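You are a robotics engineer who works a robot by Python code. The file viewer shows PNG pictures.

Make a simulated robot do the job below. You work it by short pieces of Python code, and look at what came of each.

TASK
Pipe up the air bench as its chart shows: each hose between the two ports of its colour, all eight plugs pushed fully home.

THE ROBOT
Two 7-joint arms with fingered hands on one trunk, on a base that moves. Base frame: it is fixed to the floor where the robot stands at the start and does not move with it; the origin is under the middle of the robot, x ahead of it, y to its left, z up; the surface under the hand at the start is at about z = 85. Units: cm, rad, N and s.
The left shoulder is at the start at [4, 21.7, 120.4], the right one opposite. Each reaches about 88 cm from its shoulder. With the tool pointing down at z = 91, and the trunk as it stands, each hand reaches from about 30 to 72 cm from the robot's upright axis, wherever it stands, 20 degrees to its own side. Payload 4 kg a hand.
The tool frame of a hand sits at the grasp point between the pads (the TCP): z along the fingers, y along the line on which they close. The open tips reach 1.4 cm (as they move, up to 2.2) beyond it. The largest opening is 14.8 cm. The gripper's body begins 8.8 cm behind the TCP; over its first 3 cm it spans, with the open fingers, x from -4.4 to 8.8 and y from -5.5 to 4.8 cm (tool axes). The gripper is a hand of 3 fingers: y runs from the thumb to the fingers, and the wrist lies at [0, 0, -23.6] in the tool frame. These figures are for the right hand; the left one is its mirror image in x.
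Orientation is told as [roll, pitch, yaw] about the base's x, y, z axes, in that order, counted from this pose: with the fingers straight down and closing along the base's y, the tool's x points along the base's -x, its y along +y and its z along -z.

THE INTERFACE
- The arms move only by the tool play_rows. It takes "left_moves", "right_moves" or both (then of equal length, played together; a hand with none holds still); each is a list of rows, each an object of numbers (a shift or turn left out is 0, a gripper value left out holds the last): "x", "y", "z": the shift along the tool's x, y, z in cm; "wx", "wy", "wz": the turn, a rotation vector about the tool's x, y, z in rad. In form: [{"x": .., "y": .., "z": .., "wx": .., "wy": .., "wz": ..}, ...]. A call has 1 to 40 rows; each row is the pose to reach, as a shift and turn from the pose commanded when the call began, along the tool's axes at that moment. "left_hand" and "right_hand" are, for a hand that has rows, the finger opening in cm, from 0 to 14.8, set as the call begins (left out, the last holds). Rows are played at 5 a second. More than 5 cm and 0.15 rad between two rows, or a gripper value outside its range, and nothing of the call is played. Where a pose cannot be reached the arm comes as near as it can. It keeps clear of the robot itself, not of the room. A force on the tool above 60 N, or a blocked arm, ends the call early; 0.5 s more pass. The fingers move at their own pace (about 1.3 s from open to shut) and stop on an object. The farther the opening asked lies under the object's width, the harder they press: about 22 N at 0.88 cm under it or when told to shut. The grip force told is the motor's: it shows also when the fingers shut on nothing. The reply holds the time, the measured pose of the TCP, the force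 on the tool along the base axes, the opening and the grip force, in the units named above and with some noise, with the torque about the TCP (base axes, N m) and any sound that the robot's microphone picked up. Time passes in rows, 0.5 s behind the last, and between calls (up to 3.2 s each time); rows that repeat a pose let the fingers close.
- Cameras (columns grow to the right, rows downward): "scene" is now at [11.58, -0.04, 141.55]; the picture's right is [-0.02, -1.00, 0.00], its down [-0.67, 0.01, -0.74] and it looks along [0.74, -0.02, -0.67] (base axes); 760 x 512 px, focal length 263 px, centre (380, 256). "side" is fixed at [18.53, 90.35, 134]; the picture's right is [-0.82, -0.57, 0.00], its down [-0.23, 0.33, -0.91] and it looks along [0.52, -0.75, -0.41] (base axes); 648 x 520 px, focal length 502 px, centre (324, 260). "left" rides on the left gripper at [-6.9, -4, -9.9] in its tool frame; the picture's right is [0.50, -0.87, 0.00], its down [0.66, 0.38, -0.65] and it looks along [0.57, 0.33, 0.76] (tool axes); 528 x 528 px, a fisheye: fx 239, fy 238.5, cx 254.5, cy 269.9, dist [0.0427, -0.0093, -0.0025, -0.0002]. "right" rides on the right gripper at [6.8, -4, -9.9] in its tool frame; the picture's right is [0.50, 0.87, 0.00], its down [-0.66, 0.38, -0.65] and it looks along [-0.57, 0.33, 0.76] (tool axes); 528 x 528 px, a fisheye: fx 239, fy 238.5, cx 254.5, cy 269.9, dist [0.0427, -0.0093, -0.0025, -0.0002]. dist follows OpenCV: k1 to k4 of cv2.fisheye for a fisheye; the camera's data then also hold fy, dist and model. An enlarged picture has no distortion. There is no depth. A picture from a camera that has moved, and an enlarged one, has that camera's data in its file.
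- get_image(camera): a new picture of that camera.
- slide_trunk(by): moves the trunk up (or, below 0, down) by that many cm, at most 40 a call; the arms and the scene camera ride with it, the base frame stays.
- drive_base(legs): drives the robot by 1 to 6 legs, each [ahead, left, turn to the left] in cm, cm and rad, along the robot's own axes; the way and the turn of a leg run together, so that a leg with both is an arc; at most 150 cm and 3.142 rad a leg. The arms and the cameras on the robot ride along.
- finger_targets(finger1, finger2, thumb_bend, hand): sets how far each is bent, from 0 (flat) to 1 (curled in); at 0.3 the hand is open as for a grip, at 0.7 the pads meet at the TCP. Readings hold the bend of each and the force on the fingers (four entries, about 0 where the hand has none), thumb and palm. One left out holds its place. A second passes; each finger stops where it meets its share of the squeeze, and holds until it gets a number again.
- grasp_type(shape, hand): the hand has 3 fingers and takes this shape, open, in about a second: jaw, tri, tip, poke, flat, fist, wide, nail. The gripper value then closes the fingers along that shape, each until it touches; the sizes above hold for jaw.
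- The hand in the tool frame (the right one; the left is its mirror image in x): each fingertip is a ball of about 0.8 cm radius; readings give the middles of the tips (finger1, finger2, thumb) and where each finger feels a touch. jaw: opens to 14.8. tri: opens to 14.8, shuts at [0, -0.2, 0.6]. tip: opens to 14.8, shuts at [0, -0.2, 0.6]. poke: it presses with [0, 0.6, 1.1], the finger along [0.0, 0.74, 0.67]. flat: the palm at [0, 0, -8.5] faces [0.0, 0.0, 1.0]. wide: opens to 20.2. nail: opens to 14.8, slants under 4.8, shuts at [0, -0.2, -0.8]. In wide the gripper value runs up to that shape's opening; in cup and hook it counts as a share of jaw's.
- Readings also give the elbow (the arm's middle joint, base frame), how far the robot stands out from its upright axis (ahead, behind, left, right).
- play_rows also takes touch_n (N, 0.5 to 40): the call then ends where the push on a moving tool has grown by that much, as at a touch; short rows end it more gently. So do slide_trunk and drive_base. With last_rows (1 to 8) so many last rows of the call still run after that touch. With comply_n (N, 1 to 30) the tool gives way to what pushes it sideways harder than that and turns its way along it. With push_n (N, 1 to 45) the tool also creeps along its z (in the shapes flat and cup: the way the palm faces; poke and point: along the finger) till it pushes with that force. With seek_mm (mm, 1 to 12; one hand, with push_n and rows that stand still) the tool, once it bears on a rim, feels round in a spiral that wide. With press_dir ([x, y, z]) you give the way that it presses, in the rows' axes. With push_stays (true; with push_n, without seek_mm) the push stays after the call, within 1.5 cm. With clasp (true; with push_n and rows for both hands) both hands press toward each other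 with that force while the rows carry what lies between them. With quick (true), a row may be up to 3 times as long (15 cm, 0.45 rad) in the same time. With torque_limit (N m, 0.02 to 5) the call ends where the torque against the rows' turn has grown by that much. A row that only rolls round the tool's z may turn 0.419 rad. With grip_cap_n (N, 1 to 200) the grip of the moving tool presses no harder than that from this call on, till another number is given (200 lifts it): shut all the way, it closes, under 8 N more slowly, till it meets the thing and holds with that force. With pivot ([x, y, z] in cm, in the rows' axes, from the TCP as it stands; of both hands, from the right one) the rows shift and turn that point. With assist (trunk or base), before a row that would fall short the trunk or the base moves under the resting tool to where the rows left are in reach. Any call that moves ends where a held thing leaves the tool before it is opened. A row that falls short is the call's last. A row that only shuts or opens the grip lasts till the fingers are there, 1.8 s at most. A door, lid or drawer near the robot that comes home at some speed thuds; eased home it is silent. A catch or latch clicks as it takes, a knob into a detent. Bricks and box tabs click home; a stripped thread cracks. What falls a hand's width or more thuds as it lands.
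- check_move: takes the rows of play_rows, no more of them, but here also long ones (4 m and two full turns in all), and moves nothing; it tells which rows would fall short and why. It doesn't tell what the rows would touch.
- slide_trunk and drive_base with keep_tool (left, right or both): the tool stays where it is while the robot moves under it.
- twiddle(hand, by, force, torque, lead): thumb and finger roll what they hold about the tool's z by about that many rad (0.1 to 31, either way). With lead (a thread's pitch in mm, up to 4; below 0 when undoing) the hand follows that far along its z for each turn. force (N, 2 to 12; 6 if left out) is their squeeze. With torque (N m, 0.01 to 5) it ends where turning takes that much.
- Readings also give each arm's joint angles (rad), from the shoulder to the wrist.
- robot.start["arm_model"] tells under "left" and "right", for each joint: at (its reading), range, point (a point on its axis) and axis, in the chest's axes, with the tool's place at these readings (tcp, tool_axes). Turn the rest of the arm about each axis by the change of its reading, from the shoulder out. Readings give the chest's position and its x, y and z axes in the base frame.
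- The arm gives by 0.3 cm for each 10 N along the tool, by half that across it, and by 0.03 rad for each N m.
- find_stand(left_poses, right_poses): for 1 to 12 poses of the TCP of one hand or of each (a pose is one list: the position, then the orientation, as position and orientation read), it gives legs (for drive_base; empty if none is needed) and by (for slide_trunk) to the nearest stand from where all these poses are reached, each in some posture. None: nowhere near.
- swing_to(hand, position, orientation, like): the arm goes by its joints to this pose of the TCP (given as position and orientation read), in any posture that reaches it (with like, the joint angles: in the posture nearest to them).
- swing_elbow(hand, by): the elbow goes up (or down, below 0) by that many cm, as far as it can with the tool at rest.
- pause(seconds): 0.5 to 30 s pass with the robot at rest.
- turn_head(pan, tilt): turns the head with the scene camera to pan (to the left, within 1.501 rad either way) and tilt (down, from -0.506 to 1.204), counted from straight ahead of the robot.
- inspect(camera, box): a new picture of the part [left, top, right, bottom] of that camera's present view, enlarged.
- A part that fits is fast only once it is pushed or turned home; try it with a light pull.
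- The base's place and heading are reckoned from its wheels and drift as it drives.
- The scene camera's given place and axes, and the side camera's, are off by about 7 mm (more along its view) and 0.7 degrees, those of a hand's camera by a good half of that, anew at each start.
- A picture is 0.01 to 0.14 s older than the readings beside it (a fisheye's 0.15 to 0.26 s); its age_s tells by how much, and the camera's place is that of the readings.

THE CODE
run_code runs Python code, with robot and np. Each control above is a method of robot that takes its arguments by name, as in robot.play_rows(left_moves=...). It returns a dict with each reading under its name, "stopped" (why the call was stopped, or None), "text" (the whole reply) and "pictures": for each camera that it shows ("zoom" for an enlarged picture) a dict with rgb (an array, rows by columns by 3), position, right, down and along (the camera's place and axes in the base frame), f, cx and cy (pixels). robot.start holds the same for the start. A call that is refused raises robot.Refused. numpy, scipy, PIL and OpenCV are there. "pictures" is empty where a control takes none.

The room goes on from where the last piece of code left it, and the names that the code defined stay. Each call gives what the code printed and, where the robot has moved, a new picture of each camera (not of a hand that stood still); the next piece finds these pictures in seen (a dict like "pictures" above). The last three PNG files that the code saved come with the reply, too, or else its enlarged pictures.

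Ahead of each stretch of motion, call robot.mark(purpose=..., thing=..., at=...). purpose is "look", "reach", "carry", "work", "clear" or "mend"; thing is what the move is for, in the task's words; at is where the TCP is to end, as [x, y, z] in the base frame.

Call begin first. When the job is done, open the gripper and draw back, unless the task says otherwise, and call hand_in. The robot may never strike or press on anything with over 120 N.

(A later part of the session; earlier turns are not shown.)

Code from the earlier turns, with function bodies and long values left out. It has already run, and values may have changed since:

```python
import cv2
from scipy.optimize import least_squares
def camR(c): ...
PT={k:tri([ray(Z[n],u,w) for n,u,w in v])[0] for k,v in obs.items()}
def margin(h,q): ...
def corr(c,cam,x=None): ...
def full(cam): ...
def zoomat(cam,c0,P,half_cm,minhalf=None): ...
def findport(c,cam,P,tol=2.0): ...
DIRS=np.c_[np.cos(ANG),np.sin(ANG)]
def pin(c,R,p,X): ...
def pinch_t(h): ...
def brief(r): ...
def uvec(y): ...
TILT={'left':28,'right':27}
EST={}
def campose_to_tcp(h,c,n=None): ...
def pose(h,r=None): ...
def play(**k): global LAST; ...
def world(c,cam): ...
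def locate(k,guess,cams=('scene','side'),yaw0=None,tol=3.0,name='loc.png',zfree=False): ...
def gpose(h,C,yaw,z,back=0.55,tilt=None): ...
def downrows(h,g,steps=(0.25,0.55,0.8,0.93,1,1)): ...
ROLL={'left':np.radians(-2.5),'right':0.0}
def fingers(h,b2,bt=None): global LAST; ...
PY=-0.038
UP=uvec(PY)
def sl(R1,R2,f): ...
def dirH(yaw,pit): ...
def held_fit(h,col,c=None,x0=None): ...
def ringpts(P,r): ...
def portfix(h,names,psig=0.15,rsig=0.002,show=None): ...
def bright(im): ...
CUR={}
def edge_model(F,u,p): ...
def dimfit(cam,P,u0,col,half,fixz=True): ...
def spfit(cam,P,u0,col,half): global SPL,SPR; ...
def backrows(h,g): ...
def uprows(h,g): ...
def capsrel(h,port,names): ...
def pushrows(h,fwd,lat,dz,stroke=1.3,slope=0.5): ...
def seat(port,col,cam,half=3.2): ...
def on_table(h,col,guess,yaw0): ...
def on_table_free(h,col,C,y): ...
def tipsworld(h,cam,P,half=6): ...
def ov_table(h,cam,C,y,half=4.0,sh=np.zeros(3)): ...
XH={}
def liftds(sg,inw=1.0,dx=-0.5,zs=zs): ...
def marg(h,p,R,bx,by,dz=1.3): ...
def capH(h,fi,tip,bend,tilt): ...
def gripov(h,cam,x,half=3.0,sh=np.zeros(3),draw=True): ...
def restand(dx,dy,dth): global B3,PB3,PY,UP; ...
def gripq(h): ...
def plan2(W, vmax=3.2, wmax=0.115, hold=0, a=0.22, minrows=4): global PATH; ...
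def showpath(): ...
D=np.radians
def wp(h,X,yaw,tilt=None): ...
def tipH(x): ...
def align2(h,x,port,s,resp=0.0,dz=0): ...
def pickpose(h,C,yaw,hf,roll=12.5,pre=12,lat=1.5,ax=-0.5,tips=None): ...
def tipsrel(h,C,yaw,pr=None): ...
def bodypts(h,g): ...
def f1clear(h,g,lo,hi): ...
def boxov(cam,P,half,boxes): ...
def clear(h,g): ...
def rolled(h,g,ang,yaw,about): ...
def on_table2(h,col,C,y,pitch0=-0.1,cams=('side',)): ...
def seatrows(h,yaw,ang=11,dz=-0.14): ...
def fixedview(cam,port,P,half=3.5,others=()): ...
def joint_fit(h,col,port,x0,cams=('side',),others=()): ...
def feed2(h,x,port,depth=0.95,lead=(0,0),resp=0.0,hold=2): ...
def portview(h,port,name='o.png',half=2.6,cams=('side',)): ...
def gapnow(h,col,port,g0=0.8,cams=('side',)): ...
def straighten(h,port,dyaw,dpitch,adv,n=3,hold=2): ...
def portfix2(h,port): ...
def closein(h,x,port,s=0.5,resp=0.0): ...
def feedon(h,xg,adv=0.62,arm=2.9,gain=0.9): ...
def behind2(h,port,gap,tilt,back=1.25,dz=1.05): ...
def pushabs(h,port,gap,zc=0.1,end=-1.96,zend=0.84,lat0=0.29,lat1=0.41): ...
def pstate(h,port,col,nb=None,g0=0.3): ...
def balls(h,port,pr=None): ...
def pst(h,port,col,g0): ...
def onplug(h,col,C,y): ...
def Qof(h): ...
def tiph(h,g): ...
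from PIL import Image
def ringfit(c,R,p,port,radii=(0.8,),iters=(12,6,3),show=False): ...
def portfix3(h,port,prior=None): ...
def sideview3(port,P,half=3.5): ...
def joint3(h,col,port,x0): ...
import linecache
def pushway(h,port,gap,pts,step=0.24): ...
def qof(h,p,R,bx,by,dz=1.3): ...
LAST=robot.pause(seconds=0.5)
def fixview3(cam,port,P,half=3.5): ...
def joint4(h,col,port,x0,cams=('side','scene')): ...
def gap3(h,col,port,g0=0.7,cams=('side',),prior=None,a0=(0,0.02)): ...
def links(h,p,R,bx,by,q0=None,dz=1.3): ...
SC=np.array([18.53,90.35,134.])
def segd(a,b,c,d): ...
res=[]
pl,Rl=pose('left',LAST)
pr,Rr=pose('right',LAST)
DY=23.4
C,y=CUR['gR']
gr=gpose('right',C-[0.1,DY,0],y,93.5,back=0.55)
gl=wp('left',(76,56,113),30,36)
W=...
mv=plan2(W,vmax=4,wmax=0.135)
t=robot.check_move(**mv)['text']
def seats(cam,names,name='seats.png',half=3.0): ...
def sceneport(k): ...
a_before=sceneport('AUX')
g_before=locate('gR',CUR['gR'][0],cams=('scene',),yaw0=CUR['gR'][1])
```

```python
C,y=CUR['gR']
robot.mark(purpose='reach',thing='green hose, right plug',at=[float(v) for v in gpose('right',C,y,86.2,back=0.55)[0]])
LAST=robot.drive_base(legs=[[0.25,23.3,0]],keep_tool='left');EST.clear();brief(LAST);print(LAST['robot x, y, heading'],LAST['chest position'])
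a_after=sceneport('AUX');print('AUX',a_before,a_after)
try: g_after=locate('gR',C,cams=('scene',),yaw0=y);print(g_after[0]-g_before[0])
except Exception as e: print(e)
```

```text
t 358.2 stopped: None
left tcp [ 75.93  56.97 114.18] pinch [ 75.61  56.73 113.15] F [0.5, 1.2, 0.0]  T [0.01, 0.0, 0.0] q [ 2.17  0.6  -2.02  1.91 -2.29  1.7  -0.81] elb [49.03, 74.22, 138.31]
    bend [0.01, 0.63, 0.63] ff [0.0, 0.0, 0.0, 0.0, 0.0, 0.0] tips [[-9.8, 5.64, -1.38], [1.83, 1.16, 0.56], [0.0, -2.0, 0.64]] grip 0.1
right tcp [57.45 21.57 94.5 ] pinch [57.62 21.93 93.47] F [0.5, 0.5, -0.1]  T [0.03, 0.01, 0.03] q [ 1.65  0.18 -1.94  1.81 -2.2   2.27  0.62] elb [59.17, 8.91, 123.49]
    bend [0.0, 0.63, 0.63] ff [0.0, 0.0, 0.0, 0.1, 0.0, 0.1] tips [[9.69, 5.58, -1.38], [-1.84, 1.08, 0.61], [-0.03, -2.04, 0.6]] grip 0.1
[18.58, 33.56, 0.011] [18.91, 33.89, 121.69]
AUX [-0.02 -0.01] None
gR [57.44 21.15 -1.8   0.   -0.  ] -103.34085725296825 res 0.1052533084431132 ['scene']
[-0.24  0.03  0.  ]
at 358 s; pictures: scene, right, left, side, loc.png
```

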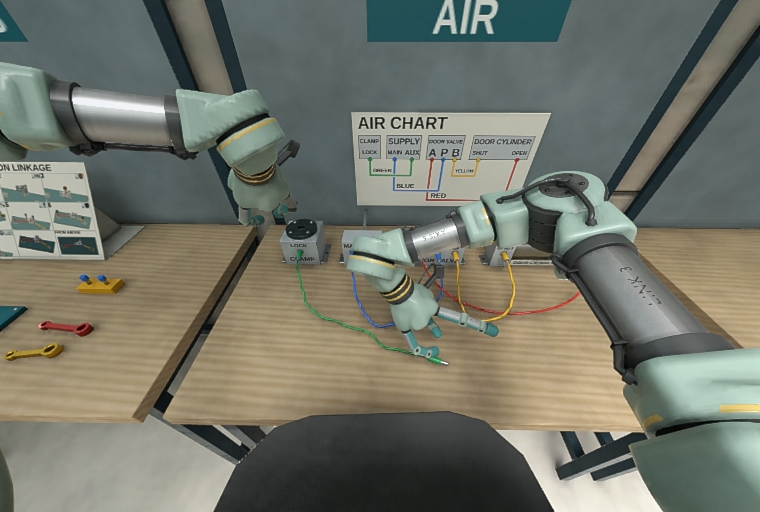

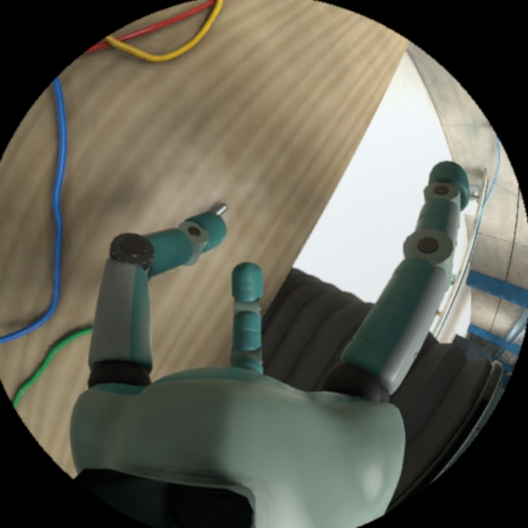

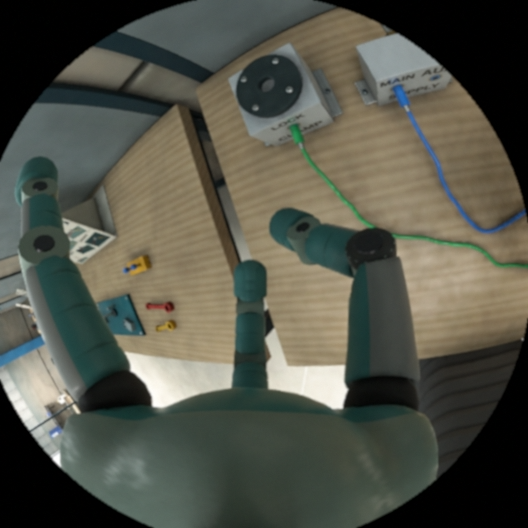

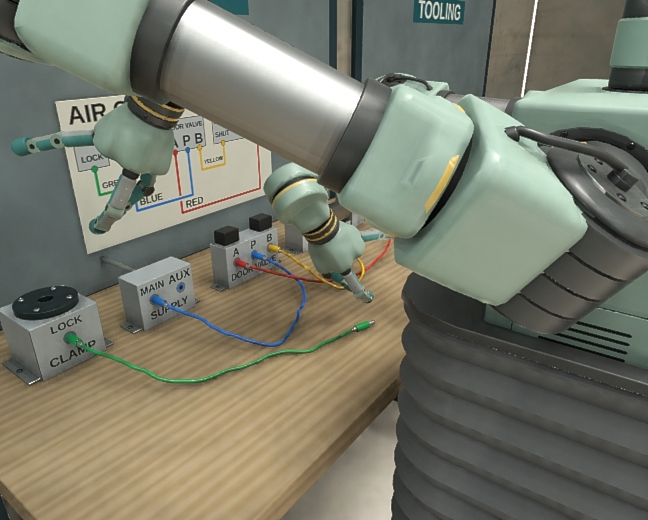

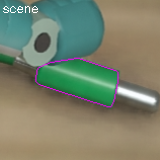

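```python
def sceneshift(k,pr=(0,0)):
    c=zoomat('scene',full('scene'),PT[k],3.0,minhalf=10);cc=world(c,'scene');R=camR(cc);p=cc['position'];p1=p-np.array([*pr,0])
    d=ringfit(c,R,p1,k,iters=(20,10,5,3));q=p1+d
    # the ring lies on the ray from the true camera that is parallel to (PT-q)
    u=PT[k]-q;X=p+u*(PT[k][2]-p[2])/u[2];im=bright(c['rgb']).copy()
    cv2.polylines(im,[np.round(pin(c,R,p,ringpts(X,0.8))-.5).astype(np.int32)],True,(255,0,0),1)
    return (X-PT[k])[:2],cv2.resize(im,(400,400))
S={k:sceneshift(k,(-0.3,0)) for k in ('LOCK','B','SHUT')};print({k:v[0].round(2) for k,v in S.items()})
Image.fromarray(np.hstack([v[1] for v in S.values()])).save('o.png')
portfix('left',['AUX'],psig=1.0)
```

```text
ring LOCK shift [0.15 0.06 0.01] n 42 res 0.13
   ring B shift [0.24 0.15 0.02] n 44 res 0.12
   ring SHUT shift [0.29 0.19 0.01] n 42 res 0.09
{'LOCK': array([-0.2 ,  0.17]), 'B': array([-0.07,  0.19]), 'SHUT': array([-0.01,  0.18])}
left ports ['AUX'] pose fix [-0.22  0.28  1.02] [-0.    0.01  0.06] res 0.33
at 358 s; pictures: o.png
```

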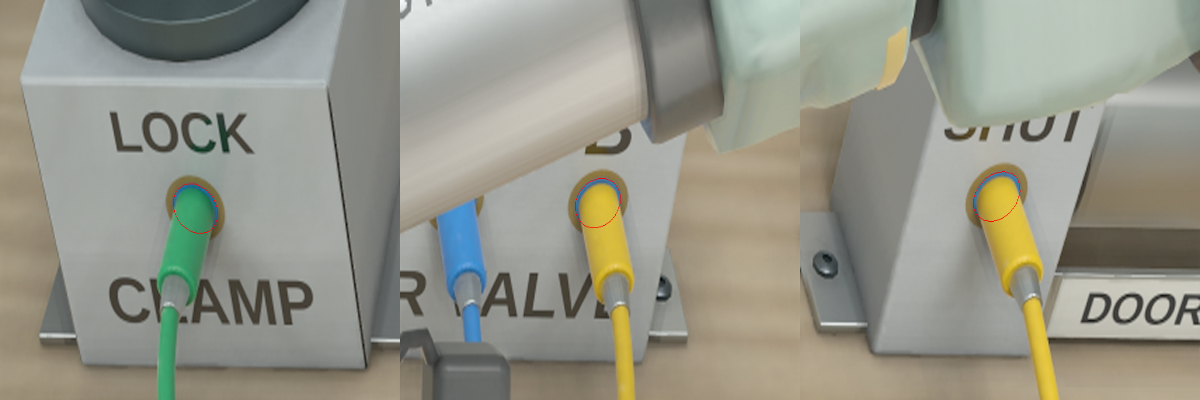

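```python
restand(-0.075,0.09,0.003);h='right';TILT[h]=36;ROLL[h]=D(2)
C,y=CUR['gR'];print(C,np.degrees(y),PT['AUX'],PY)
EST[h]=campose_to_tcp(h,full(h));g=gpose(h,C,y,87.6,back=0.55);print(g[0]-pose(h)[0],tiph(h,g))
r=play(right_moves=downrows(h,g,(0.2,0.55,0.85,1,1,1)))
C1,y1,im=on_table(h,'g',C,y);xf=onplug(h,'g',C1,y1)
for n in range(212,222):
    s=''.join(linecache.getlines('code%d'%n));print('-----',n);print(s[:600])
```

```text
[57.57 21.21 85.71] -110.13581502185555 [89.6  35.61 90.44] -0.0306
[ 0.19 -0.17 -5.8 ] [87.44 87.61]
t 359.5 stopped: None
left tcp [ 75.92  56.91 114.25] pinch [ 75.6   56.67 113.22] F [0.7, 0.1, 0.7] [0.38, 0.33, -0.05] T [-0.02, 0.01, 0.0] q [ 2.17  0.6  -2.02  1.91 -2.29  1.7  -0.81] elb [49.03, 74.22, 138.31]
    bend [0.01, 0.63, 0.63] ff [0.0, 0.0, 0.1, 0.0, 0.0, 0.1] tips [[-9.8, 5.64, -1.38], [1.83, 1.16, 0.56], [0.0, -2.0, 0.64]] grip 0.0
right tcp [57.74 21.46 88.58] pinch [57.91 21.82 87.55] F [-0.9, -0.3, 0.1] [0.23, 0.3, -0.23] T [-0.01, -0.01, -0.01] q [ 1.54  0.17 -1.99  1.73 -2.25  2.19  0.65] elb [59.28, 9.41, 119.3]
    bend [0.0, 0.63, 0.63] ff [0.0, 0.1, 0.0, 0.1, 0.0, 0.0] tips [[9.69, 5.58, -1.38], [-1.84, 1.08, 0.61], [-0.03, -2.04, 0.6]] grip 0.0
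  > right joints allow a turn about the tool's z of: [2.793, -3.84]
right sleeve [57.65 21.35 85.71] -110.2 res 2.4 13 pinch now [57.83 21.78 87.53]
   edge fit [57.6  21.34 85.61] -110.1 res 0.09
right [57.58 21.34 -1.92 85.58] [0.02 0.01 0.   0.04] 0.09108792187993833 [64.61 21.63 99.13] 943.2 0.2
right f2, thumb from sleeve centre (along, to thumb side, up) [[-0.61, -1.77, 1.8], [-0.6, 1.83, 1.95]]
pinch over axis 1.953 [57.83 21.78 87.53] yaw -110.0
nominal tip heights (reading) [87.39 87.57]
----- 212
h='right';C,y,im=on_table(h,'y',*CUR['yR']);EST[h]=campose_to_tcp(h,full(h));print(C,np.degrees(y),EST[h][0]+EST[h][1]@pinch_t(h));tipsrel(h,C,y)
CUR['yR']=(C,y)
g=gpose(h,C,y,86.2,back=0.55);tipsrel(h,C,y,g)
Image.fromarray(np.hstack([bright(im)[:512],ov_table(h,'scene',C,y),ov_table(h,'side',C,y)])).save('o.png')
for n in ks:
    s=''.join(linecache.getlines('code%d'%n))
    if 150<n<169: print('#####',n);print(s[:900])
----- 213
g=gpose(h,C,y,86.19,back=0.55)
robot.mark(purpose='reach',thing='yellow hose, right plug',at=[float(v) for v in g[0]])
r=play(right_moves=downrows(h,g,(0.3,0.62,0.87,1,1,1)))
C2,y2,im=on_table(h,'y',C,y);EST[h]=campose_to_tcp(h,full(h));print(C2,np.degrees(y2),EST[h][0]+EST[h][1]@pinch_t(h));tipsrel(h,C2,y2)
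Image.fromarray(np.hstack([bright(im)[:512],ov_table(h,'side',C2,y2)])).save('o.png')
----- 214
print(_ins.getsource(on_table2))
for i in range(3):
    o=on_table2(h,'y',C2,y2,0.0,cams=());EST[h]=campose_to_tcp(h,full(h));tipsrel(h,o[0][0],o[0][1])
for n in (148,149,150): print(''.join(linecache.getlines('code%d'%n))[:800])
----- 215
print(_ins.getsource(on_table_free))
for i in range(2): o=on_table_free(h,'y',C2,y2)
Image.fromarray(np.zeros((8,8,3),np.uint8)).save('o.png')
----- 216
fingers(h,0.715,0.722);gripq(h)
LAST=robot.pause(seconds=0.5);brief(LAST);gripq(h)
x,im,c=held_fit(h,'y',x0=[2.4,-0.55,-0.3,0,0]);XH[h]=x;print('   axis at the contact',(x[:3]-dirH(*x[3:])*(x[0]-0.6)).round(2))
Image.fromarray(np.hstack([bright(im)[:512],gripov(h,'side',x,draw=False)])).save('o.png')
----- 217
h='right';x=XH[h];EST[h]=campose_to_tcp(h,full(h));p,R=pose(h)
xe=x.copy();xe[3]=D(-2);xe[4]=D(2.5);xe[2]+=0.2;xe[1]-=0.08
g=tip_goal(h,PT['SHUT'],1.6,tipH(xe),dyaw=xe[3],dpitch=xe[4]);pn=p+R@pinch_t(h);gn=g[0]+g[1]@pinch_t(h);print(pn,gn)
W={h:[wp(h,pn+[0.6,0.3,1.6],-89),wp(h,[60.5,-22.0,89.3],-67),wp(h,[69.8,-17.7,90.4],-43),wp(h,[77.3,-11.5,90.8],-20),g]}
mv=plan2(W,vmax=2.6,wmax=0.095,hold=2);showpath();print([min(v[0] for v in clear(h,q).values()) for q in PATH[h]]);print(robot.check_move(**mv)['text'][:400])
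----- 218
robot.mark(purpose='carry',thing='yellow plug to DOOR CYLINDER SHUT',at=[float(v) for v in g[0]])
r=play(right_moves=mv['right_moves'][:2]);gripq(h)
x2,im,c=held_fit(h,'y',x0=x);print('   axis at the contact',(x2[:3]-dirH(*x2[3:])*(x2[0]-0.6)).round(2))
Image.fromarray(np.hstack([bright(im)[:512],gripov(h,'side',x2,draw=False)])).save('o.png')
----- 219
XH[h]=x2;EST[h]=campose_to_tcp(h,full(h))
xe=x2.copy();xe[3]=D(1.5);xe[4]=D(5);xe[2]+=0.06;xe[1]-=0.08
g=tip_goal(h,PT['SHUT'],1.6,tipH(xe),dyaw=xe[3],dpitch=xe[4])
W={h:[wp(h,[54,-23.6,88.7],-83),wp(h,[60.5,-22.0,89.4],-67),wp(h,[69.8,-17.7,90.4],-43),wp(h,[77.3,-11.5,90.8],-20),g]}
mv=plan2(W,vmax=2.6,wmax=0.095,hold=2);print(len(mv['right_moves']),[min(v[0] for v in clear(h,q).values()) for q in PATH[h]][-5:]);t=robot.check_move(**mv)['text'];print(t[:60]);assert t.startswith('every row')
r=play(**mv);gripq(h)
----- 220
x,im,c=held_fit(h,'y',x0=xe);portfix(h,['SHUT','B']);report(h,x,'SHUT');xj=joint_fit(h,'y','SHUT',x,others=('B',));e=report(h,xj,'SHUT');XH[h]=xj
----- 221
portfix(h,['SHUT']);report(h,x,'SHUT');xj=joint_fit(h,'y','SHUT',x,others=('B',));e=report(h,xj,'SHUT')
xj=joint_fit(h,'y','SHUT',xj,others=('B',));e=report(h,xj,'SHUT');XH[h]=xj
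at 360 s; pictures: scene, right, side, o.png
```

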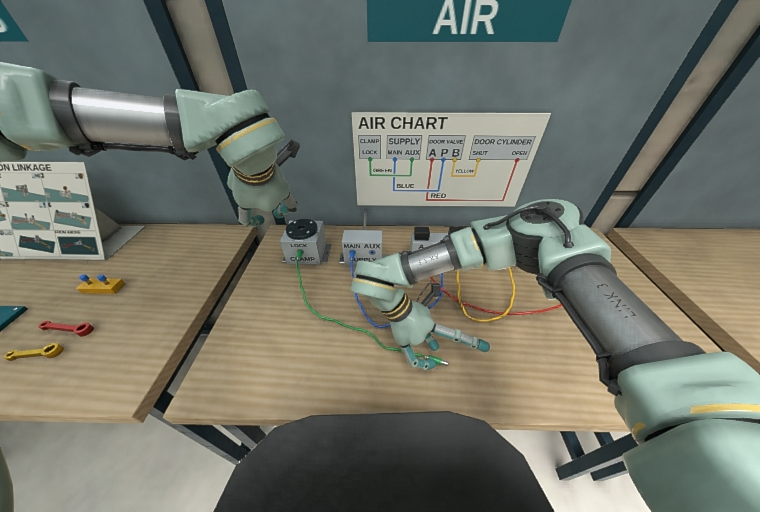

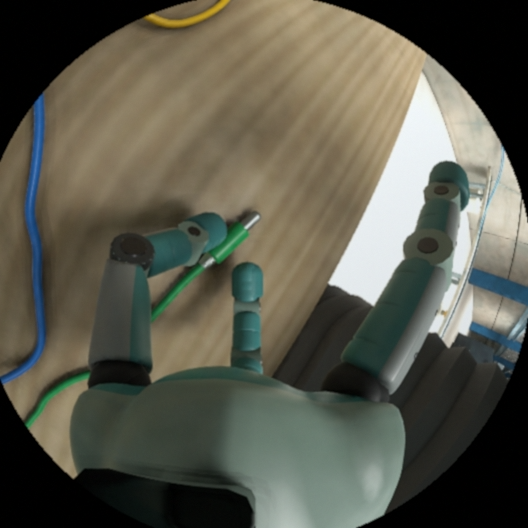

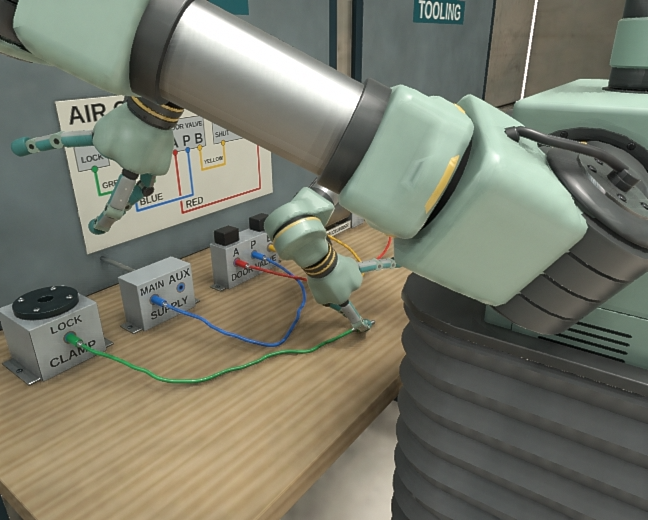

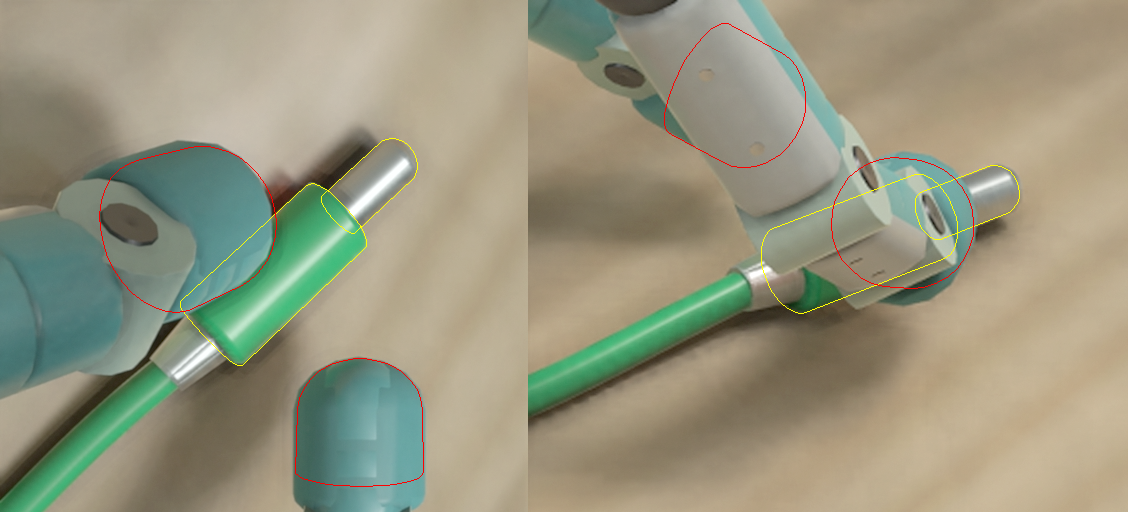

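```python
C=np.array([57.6,21.34,85.71]);y=D(-110.1);EST[h]=campose_to_tcp(h,full(h));pn=EST[h][0]+EST[h][1]@pinch_t(h)
g=gpose(h,C,y,pn[2]-1.41,back=0.53);print(g[0]-pose(h)[0])
r=play(right_moves=downrows(h,g,(0.3,0.6,0.85,0.96,1,1,1)))
xf=onplug(h,'g',C,y)
```

```text
[-0.04  0.05 -1.41]
t 361.0 stopped: None
left tcp [ 75.93  56.91 114.24] pinch [ 75.61  56.67 113.21] F [-0.4, 0.6, 0.7] [0.21, 0.15, -0.05] T [-0.02, 0.01, 0.0] q [ 2.17  0.6  -2.02  1.91 -2.29  1.7  -0.81] elb [49.03, 74.22, 138.31]
    bend [0.01, 0.63, 0.63] ff [0.0, 0.1, 0.1, 0.0, 0.0, 0.0] tips [[-9.8, 5.64, -1.38], [1.83, 1.16, 0.56], [0.0, -2.0, 0.64]] grip 0.2
right tcp [57.52 21.51 87.33] pinch [57.69 21.87 86.3 ] F [-0.6, 0.0, -0.7] [-0.55, -0.11, -0.39] T [0.01, -0.02, 0.0] q [ 1.51  0.16 -2.    1.72 -2.27  2.17  0.67] elb [59.02, 9.15, 118.19]
    bend [0.0, 0.63, 0.63] ff [0.1, 0.1, 0.0, 0.0, 0.1, 0.0] tips [[9.69, 5.58, -1.38], [-1.84, 1.08, 0.61], [-0.03, -2.04, 0.6]] grip 0.0
  > right joints allow a turn about the tool's z of: [2.793, -3.84]
right [57.54 21.2  -1.92 85.73] [0.02 0.01 0.   0.03] 0.20049442066734993 [64.39 21.54 97.81] 870.5 0.201
right f2, thumb from sleeve centre (along, to thumb side, up) [[-0.59, -1.95, 0.32], [-0.58, 1.65, 0.48]]
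pinch over axis 0.479 [57.62 21.69 86.21] yaw -110.0
nominal tip heights (reading) [86.14 86.32]
at 361 s; pictures: scene, right, side, o.png
```

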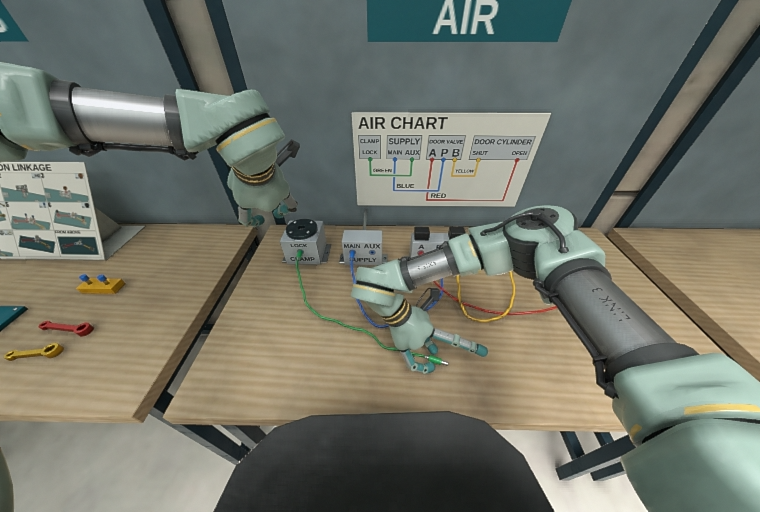

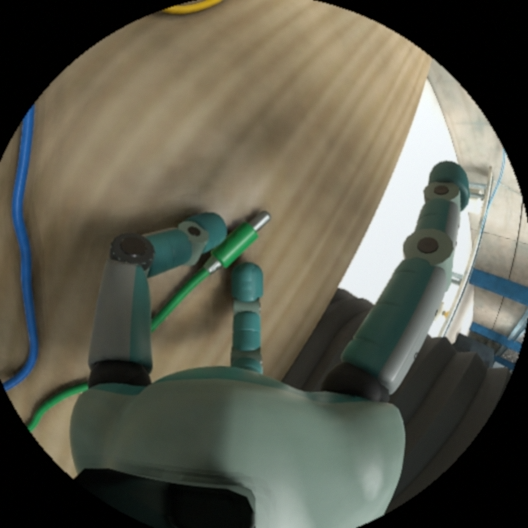

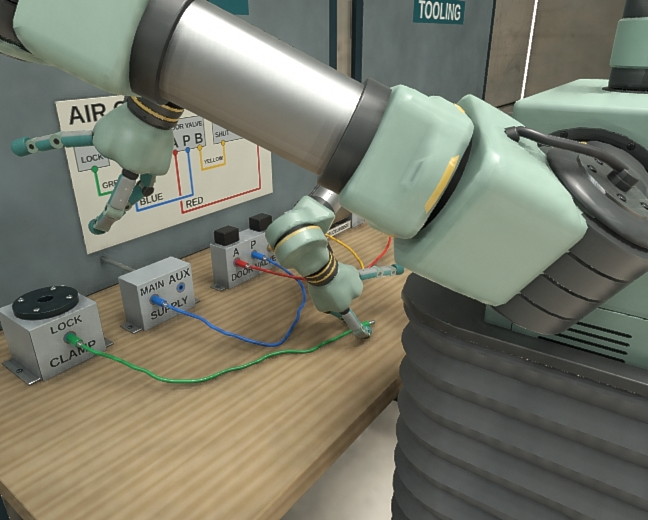

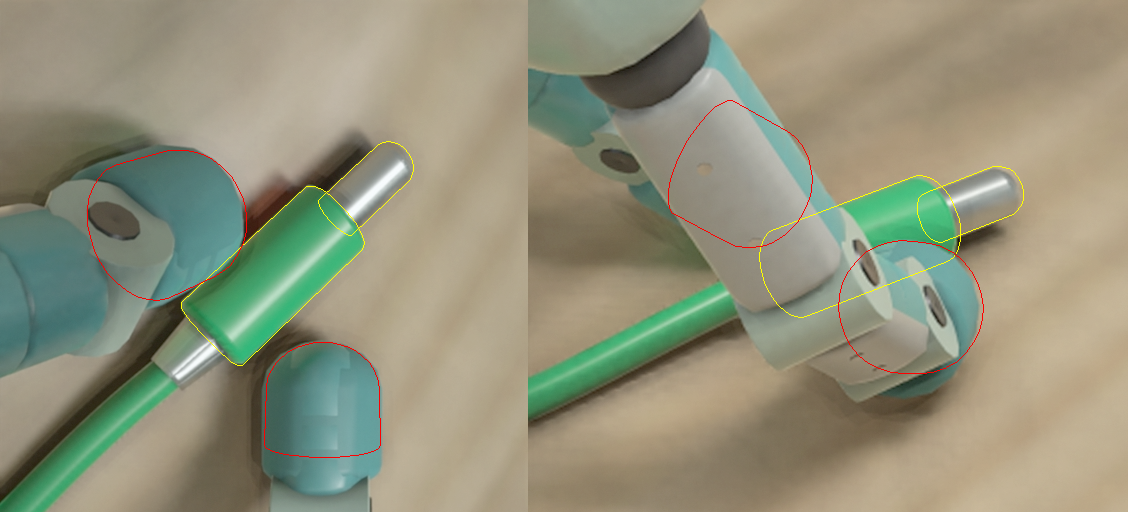

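```python
fingers(h,0.715,0.722);gripq(h)
LAST=robot.pause(seconds=0.5);brief(LAST);gripq(h);Qof(h)
x,im,c=held_fit(h,'g',x0=[2.4,-0.5,-0.3,0,0]);XH[h]=x;print('   axis at the contact',(x[:3]-dirH(*x[3:])*(x[0]-0.6)).round(2))
Image.fromarray(np.hstack([bright(im)[:512],gripov(h,'scene',x,draw=False)])).save('o.png')
```

```text
t 362.2 stopped: None
left tcp [ 75.94  56.92 114.23] pinch [ 75.62  56.68 113.2 ] F [-0.5, -0.2, -0.8] [-0.05, 0.06, 0.01] T [0.0, 0.01, -0.01] q [ 2.17  0.6  -2.02  1.91 -2.29  1.7  -0.81] elb [49.03, 74.22, 138.31]
    bend [0.01, 0.63, 0.63] ff [0.0, 0.1, 0.0, 0.1, 0.0, 0.0] tips [[-9.8, 5.64, -1.38], [1.83, 1.16, 0.56], [0.0, -2.0, 0.64]] grip 0.1
right tcp [57.56 21.54 87.38] pinch [57.73 21.9  86.35] F [-0.1, 0.5, -0.3] [0.17, 0.1, 0.75] T [0.0, -0.03, -0.02] q [ 1.51  0.16 -2.    1.72 -2.27  2.17  0.67] elb [59.13, 9.32, 118.45]
    bend [0.0, 0.66, 0.7] ff [0.0, 8.7, 0.1, 0.0, 9.0, 0.0] tips [[9.69, 5.58, -1.38], [-1.02, 1.11, 0.99], [0.01, -0.27, 0.44]] grip 9.1
  > right_touch: [-, [-0.93, 0.75, 1.15], [-0.48, -0.32, 1.45]]
right tips apart 1.81 tipsH [[0.71, -1.47, -0.02], [0.55, 0.22, 0.61]] chord 1.20 touchH [[0.72, -1.11, -0.19], [0.78, 0.05, -0.48]] rel [[0.01, 0.36, -0.18], [0.23, -0.16, -1.09]]
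t 362.7 stopped: None
left tcp [ 75.93  56.92 114.24] pinch [ 75.61  56.68 113.21] F [-0.3, 0.4, -0.1] [0.09, -0.1, 0.14] T [0.0, -0.01, 0.01] q [ 2.17  0.6  -2.02  1.91 -2.29  1.7  -0.81] elb [49.03, 74.22, 138.31]
    bend [0.01, 0.63, 0.63] ff [0.0, 0.0, 0.0, 0.0, 0.0, 0.1] tips [[-9.8, 5.64, -1.38], [1.83, 1.16, 0.56], [0.0, -2.0, 0.64]] grip 0.0
right tcp [57.52 21.53 87.37] pinch [57.69 21.89 86.34] F [-0.1, 0.4, 0.8] [0.13, 0.06, 0.85] T [-0.01, 0.03, -0.06] q [ 1.51  0.16 -2.    1.72 -2.27  2.17  0.67] elb [59.13, 9.32, 118.45]
    bend [0.0, 0.66, 0.71] ff [0.0, 8.5, 0.0, 0.0, 8.8, 0.0] tips [[9.69, 5.58, -1.38], [-1.02, 1.11, 0.99], [0.05, -0.32, 0.44]] grip 8.8
  > right_touch: [-, [-0.85, 0.61, 1.15], [-0.52, -0.44, 1.25]]
right tips apart 1.87 tipsH [[0.71, -1.47, -0.02], [0.56, 0.28, 0.61]] chord 1.11 touchH [[0.72, -0.95, -0.19], [0.59, 0.13, -0.37]] rel [[0.01, 0.52, -0.17], [0.03, -0.15, -0.99]]
Q 1.64
right front [ 2.29 -0.46 -0.6 ] yaw,pitch [-2.28 -8.22] tip [ 3.88 -0.52 -0.83] sd [0.02 0.02 0.05] [0.43 0.68] res 0.26
   axis at the contact [ 0.62 -0.39 -0.36]
at 363 s; pictures: scene, right, side, o.png
```

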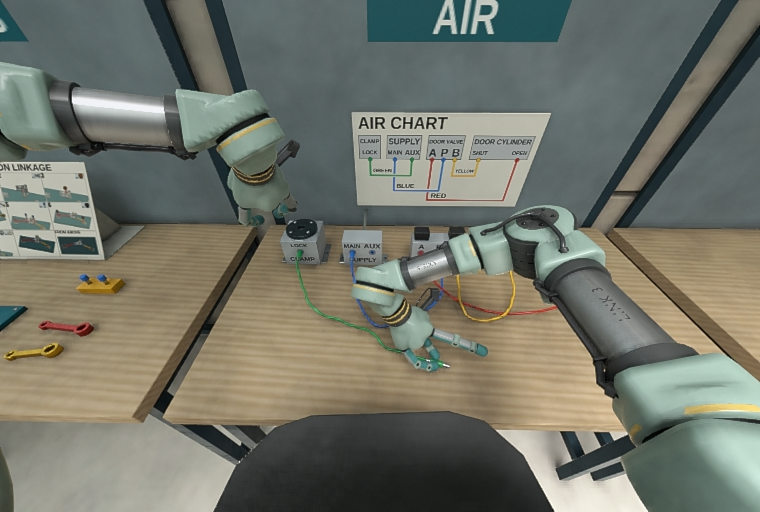

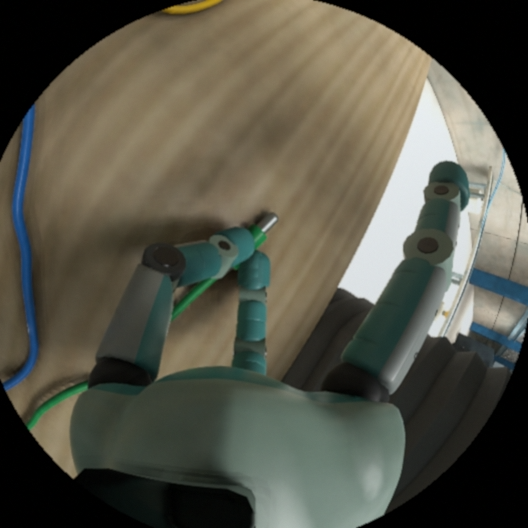

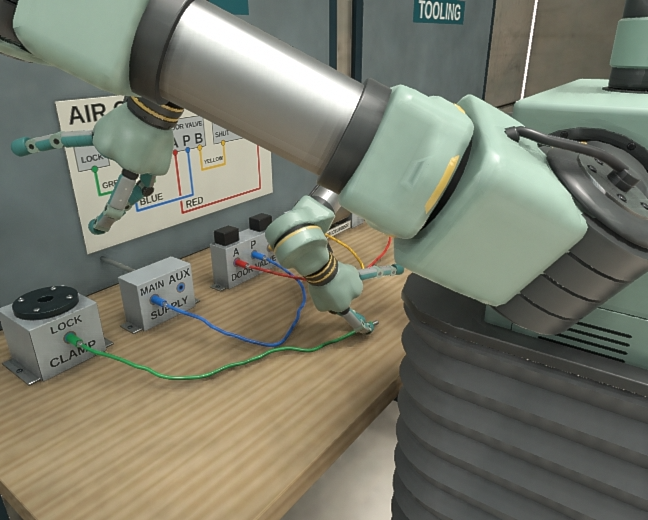

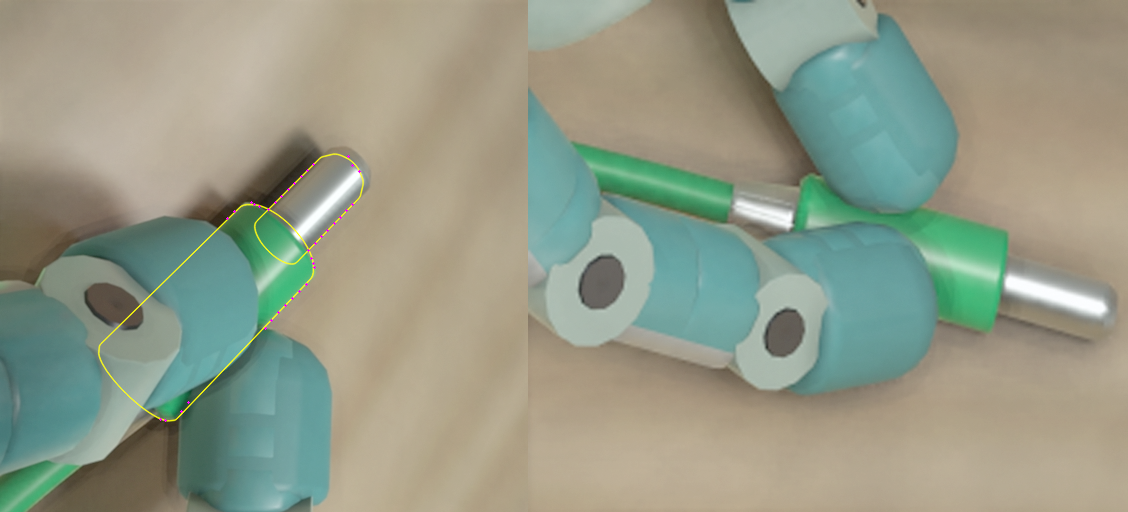

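```python
robot.mark(purpose='mend',thing='green hose, right plug',at=[57.3,21.5,87.2])
fingers(h,0.635)
C1,y1,im=on_table(h,'g',C+[-0.35,0.12,0],y);xf=onplug(h,'g',C1,y1)
```

```text
t 363.9 stopped: None
left tcp [ 75.92  56.91 114.24] pinch [ 75.6   56.67 113.21] F [0.1, 0.5, 0.0] [0.14, 0.01, -0.08] T [0.0, 0.01, 0.0] q [ 2.17  0.6  -2.02  1.91 -2.29  1.7  -0.81] elb [49.03, 74.22, 138.31]
    bend [0.01, 0.63, 0.63] ff [0.1, 0.1, 0.0, 0.0, 0.0, 0.0] tips [[-9.8, 5.64, -1.38], [1.83, 1.16, 0.56], [0.0, -2.0, 0.64]] grip 0.1
right tcp [57.51 21.51 87.33] pinch [57.68 21.87 86.3 ] F [-0.4, 0.0, -0.7] [0.14, 0.03, 0.4] T [0.03, 0.0, -0.03] q [ 1.51  0.16 -2.    1.72 -2.27  2.17  0.67] elb [59.24, 9.43, 118.39]
    bend [0.0, 0.63, 0.63] ff [0.0, 0.1, 0.0, 0.0, 0.0, 0.1] tips [[9.69, 5.58, -1.38], [-1.85, 1.02, 0.67], [0.01, -2.02, 0.58]] grip 0.0
right sleeve [57.11 20.99 85.71] -110.5 res 1.2 16 pinch now [57.61 21.69 86.22]
   edge fit [57.14 20.99 85.72] -111.1 res 0.22
right [57.17 21.   -1.94 85.78] [0.02 0.01 0.   0.03] 0.16479156901821485 [64.39 21.54 97.82] 885.8 0.203
right f2, thumb from sleeve centre (along, to thumb side, up) [[-0.87, -1.64, 0.21], [-0.91, 1.92, 0.48]]
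pinch over axis 0.437 [57.61 21.69 86.22] yaw -111.1
nominal tip heights (reading) [86.14 86.32]
at 364 s; pictures: scene, right, side, o.png
```

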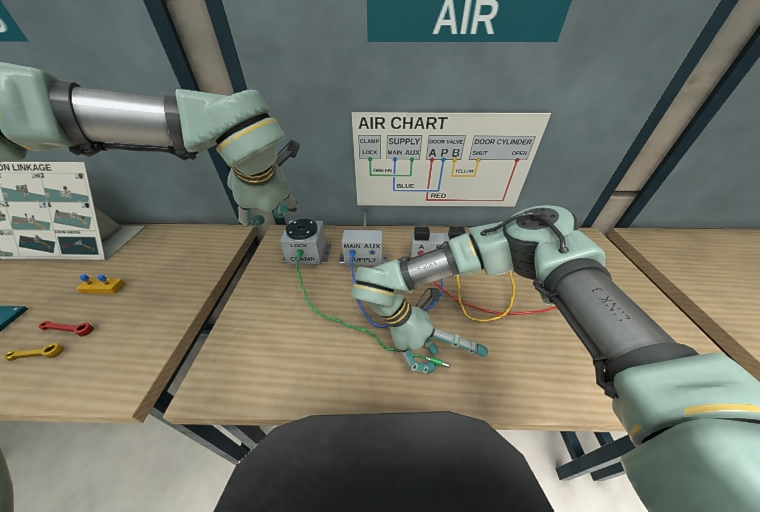

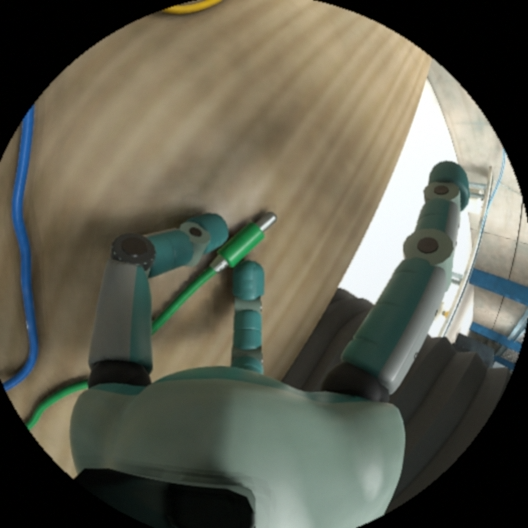

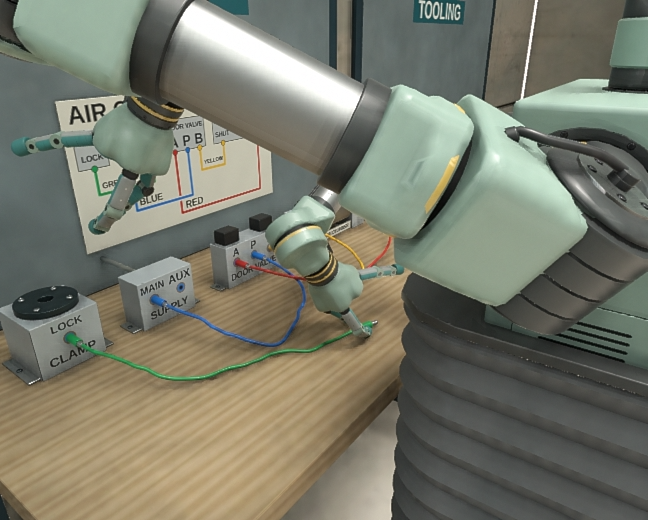

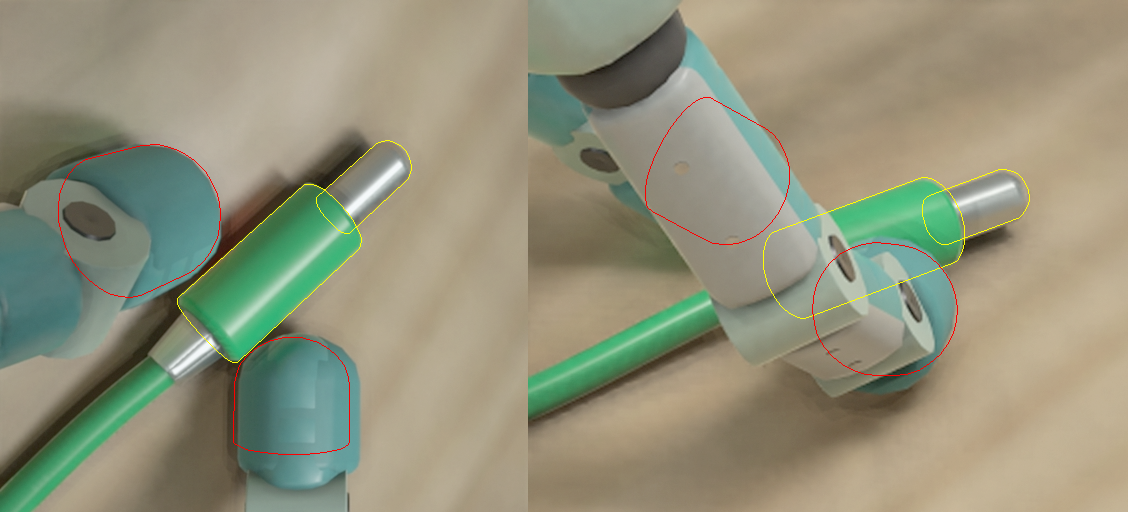

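```python
C=np.array([57.15,21.0,85.71]);y=D(-111);EST[h]=campose_to_tcp(h,full(h));pn=EST[h][0]+EST[h][1]@pinch_t(h)
ROLL[h]=D(0.8);g=gpose(h,C+0.08*uvec(y+np.pi/2),y,pn[2]-0.115,back=0.54);print(g[0]-pose(h)[0],tiph(h,g)-tiph(h,pose(h)));tipsrel(h,C,y,g)
r=play(right_moves=downrows(h,g,(0.5,1,1,1)))
xf=onplug(h,'g',C,y)
```

```text
[-0.18 -0.22 -0.11] [-0.07 -0.16]
right f2, thumb from sleeve centre (along, to thumb side, up) [[-0.63, -1.73, 0.21], [-0.61, 1.83, 0.39]]
t 364.8 stopped: None
left tcp [ 75.93  56.91 114.24] pinch [ 75.61  56.67 113.21] F [-0.1, -0.2, 0.5] [-0.2, 0.04, 0.2] T [0.01, 0.0, -0.02] q [ 2.17  0.6  -2.02  1.91 -2.29  1.7  -0.81] elb [49.03, 74.22, 138.31]
    bend [0.01, 0.63, 0.63] ff [0.1, 0.1, 0.0, 0.0, 0.0, 0.0] tips [[-9.8, 5.64, -1.38], [1.83, 1.16, 0.56], [0.0, -2.0, 0.64]] grip 0.0
right tcp [57.31 21.35 87.1 ] pinch [57.46 21.71 86.07] F [-0.3, 0.8, -0.2] [0.31, 0.61, -0.19] T [-0.03, 0.06, -0.04] q [ 1.51  0.17 -1.99  1.71 -2.25  2.17  0.64] elb [58.93, 9.11, 118.44]
    bend [0.0, 0.63, 0.62] ff [0.1, 0.0, 0.1, 0.0, 0.0, 0.1] tips [[9.69, 5.58, -1.38], [-1.85, 1.02, 0.67], [-0.06, -2.05, 0.65]] grip 0.1
  > right joints allow a turn about the tool's z of: [2.793, -3.84]
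right [57.27 21.18 -1.94 85.74] [0.02 0.01 0.   0.03] 0.1273041090329167 [64.66 21.43 97.47] 870.5 0.204
right f2, thumb from sleeve centre (along, to thumb side, up) [[-0.74, -1.74, 0.15], [-0.76, 1.82, 0.21]]
pinch over axis 0.321 [57.57 21.77 86.06] yaw -111.2
nominal tip heights (reading) [85.96 86.04]
at 365 s; pictures: scene, side, o.png
```

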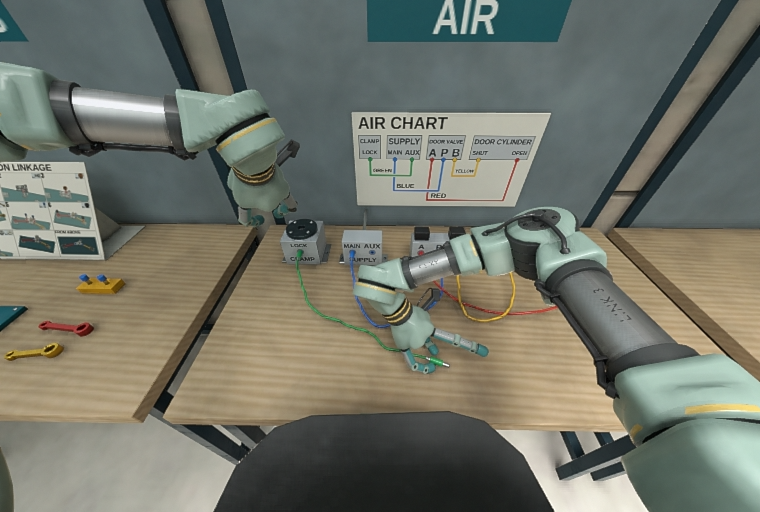

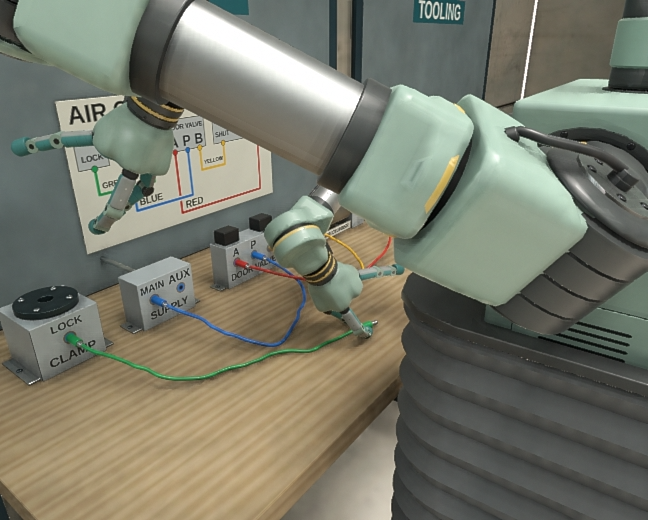

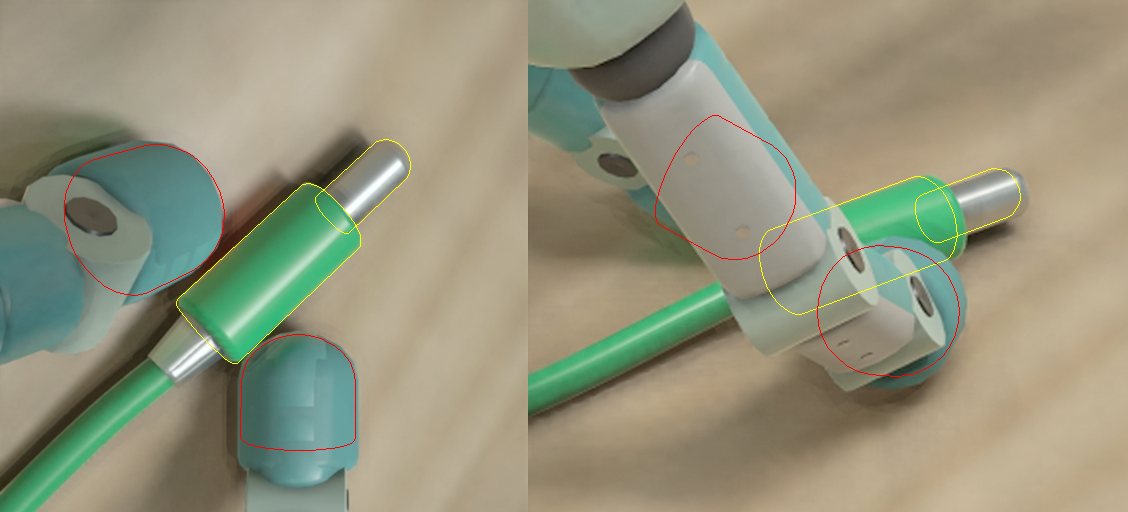

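```python
fingers(h,0.715,0.712);gripq(h)
LAST=robot.pause(seconds=0.5);brief(LAST);gripq(h);Qof(h)
x,im,c=held_fit(h,'g',x0=[2.45,-0.4,-0.25,0,-0.05]);XH[h]=x;print('   axis at the contact',(x[:3]-dirH(*x[3:])*(x[0]-0.6)).round(2))
Image.fromarray(np.hstack([bright(im)[:512],gripov(h,'scene',x,draw=False),gripov(h,'side',x,draw=False)])).save('o.png')
```

```text
t 366.2 stopped: None
left tcp [ 75.93  56.91 114.24] pinch [ 75.61  56.67 113.21] F [-0.4, -0.6, -0.2] [0.27, 0.22, -0.06] T [0.0, 0.0, 0.02] q [ 2.17  0.6  -2.02  1.91 -2.29  1.7  -0.81] elb [49.03, 74.22, 138.31]
    bend [0.01, 0.63, 0.63] ff [0.0, 0.1, 0.1, 0.1, 0.0, 0.0] tips [[-9.8, 5.64, -1.38], [1.83, 1.16, 0.56], [0.0, -2.0, 0.64]] grip 0.0
right tcp [57.3  21.34 87.11] pinch [57.45 21.7  86.08] F [-0.2, 0.3, 0.6] [0.09, 0.11, 0.05] T [0.01, 0.01, -0.02] q [ 1.5   0.17 -1.99  1.71 -2.25  2.17  0.65] elb [59.09, 9.07, 118.09]
    bend [0.0, 0.63, 0.73] ff [0.1, 7.4, 0.0, 0.1, 7.6, 0.0] tips [[9.69, 5.58, -1.38], [-1.26, 1.28, 0.89], [0.09, -0.3, 0.36]] grip 7.6
  > right_touch: [-, [-1.07, 0.8, 1.01], [-0.53, -0.26, 1.06]]
right tips apart 2.14 tipsH [[0.55, -1.74, 0.02], [0.55, 0.3, 0.7]] chord 1.19 touchH [[0.56, -1.23, -0.11], [0.54, -0.04, -0.18]] rel [[0.01, 0.51, -0.13], [-0.01, -0.33, -0.87]]
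t 366.7 stopped: None
left tcp [ 75.93  56.91 114.24] pinch [ 75.61  56.67 113.21] F [0.1, 0.8, -0.4] [0.16, 0.73, 0.04] T [0.0, 0.03, 0.02] q [ 2.17  0.6  -2.02  1.91 -2.29  1.7  -0.81] elb [49.03, 74.22, 138.31]
    bend [0.01, 0.63, 0.63] ff [0.0, 0.0, 0.0, 0.1, 0.1, 0.1] tips [[-9.8, 5.64, -1.38], [1.83, 1.16, 0.56], [0.0, -2.0, 0.64]] grip 0.0
right tcp [57.3  21.33 87.11] pinch [57.45 21.69 86.08] F [0.2, 0.1, -0.4] [0.11, -0.07, 0.0] T [-0.01, -0.02, -0.03] q [ 1.5   0.17 -1.99  1.71 -2.25  2.17  0.65] elb [59.09, 9.07, 118.09]
    bend [0.0, 0.63, 0.73] ff [0.1, 7.5, 0.0, 0.1, 7.5, 0.1] tips [[9.69, 5.58, -1.38], [-1.26, 1.28, 0.89], [0.09, -0.3, 0.36]] grip 7.6
  > right_touch: [-, [-1.08, 0.79, 1.04], [-0.58, -0.26, 1.09]]
right tips apart 2.14 tipsH [[0.55, -1.74, 0.02], [0.55, 0.3, 0.7]] chord 1.16 touchH [[0.57, -1.22, -0.15], [0.52, -0.06, -0.23]] rel [[0.02, 0.52, -0.17], [-0.02, -0.36, -0.92]]
Q 1.70
right front [ 2.47 -0.42 -0.37] yaw,pitch [ 0.17 -5.44] tip [ 4.07 -0.41 -0.52] sd [0.01 0.02 0.03] [0.42 0.66] res 0.34
   axis at the contact [ 0.61 -0.42 -0.19]
at 367 s; pictures: scene, right, side, o.png
```

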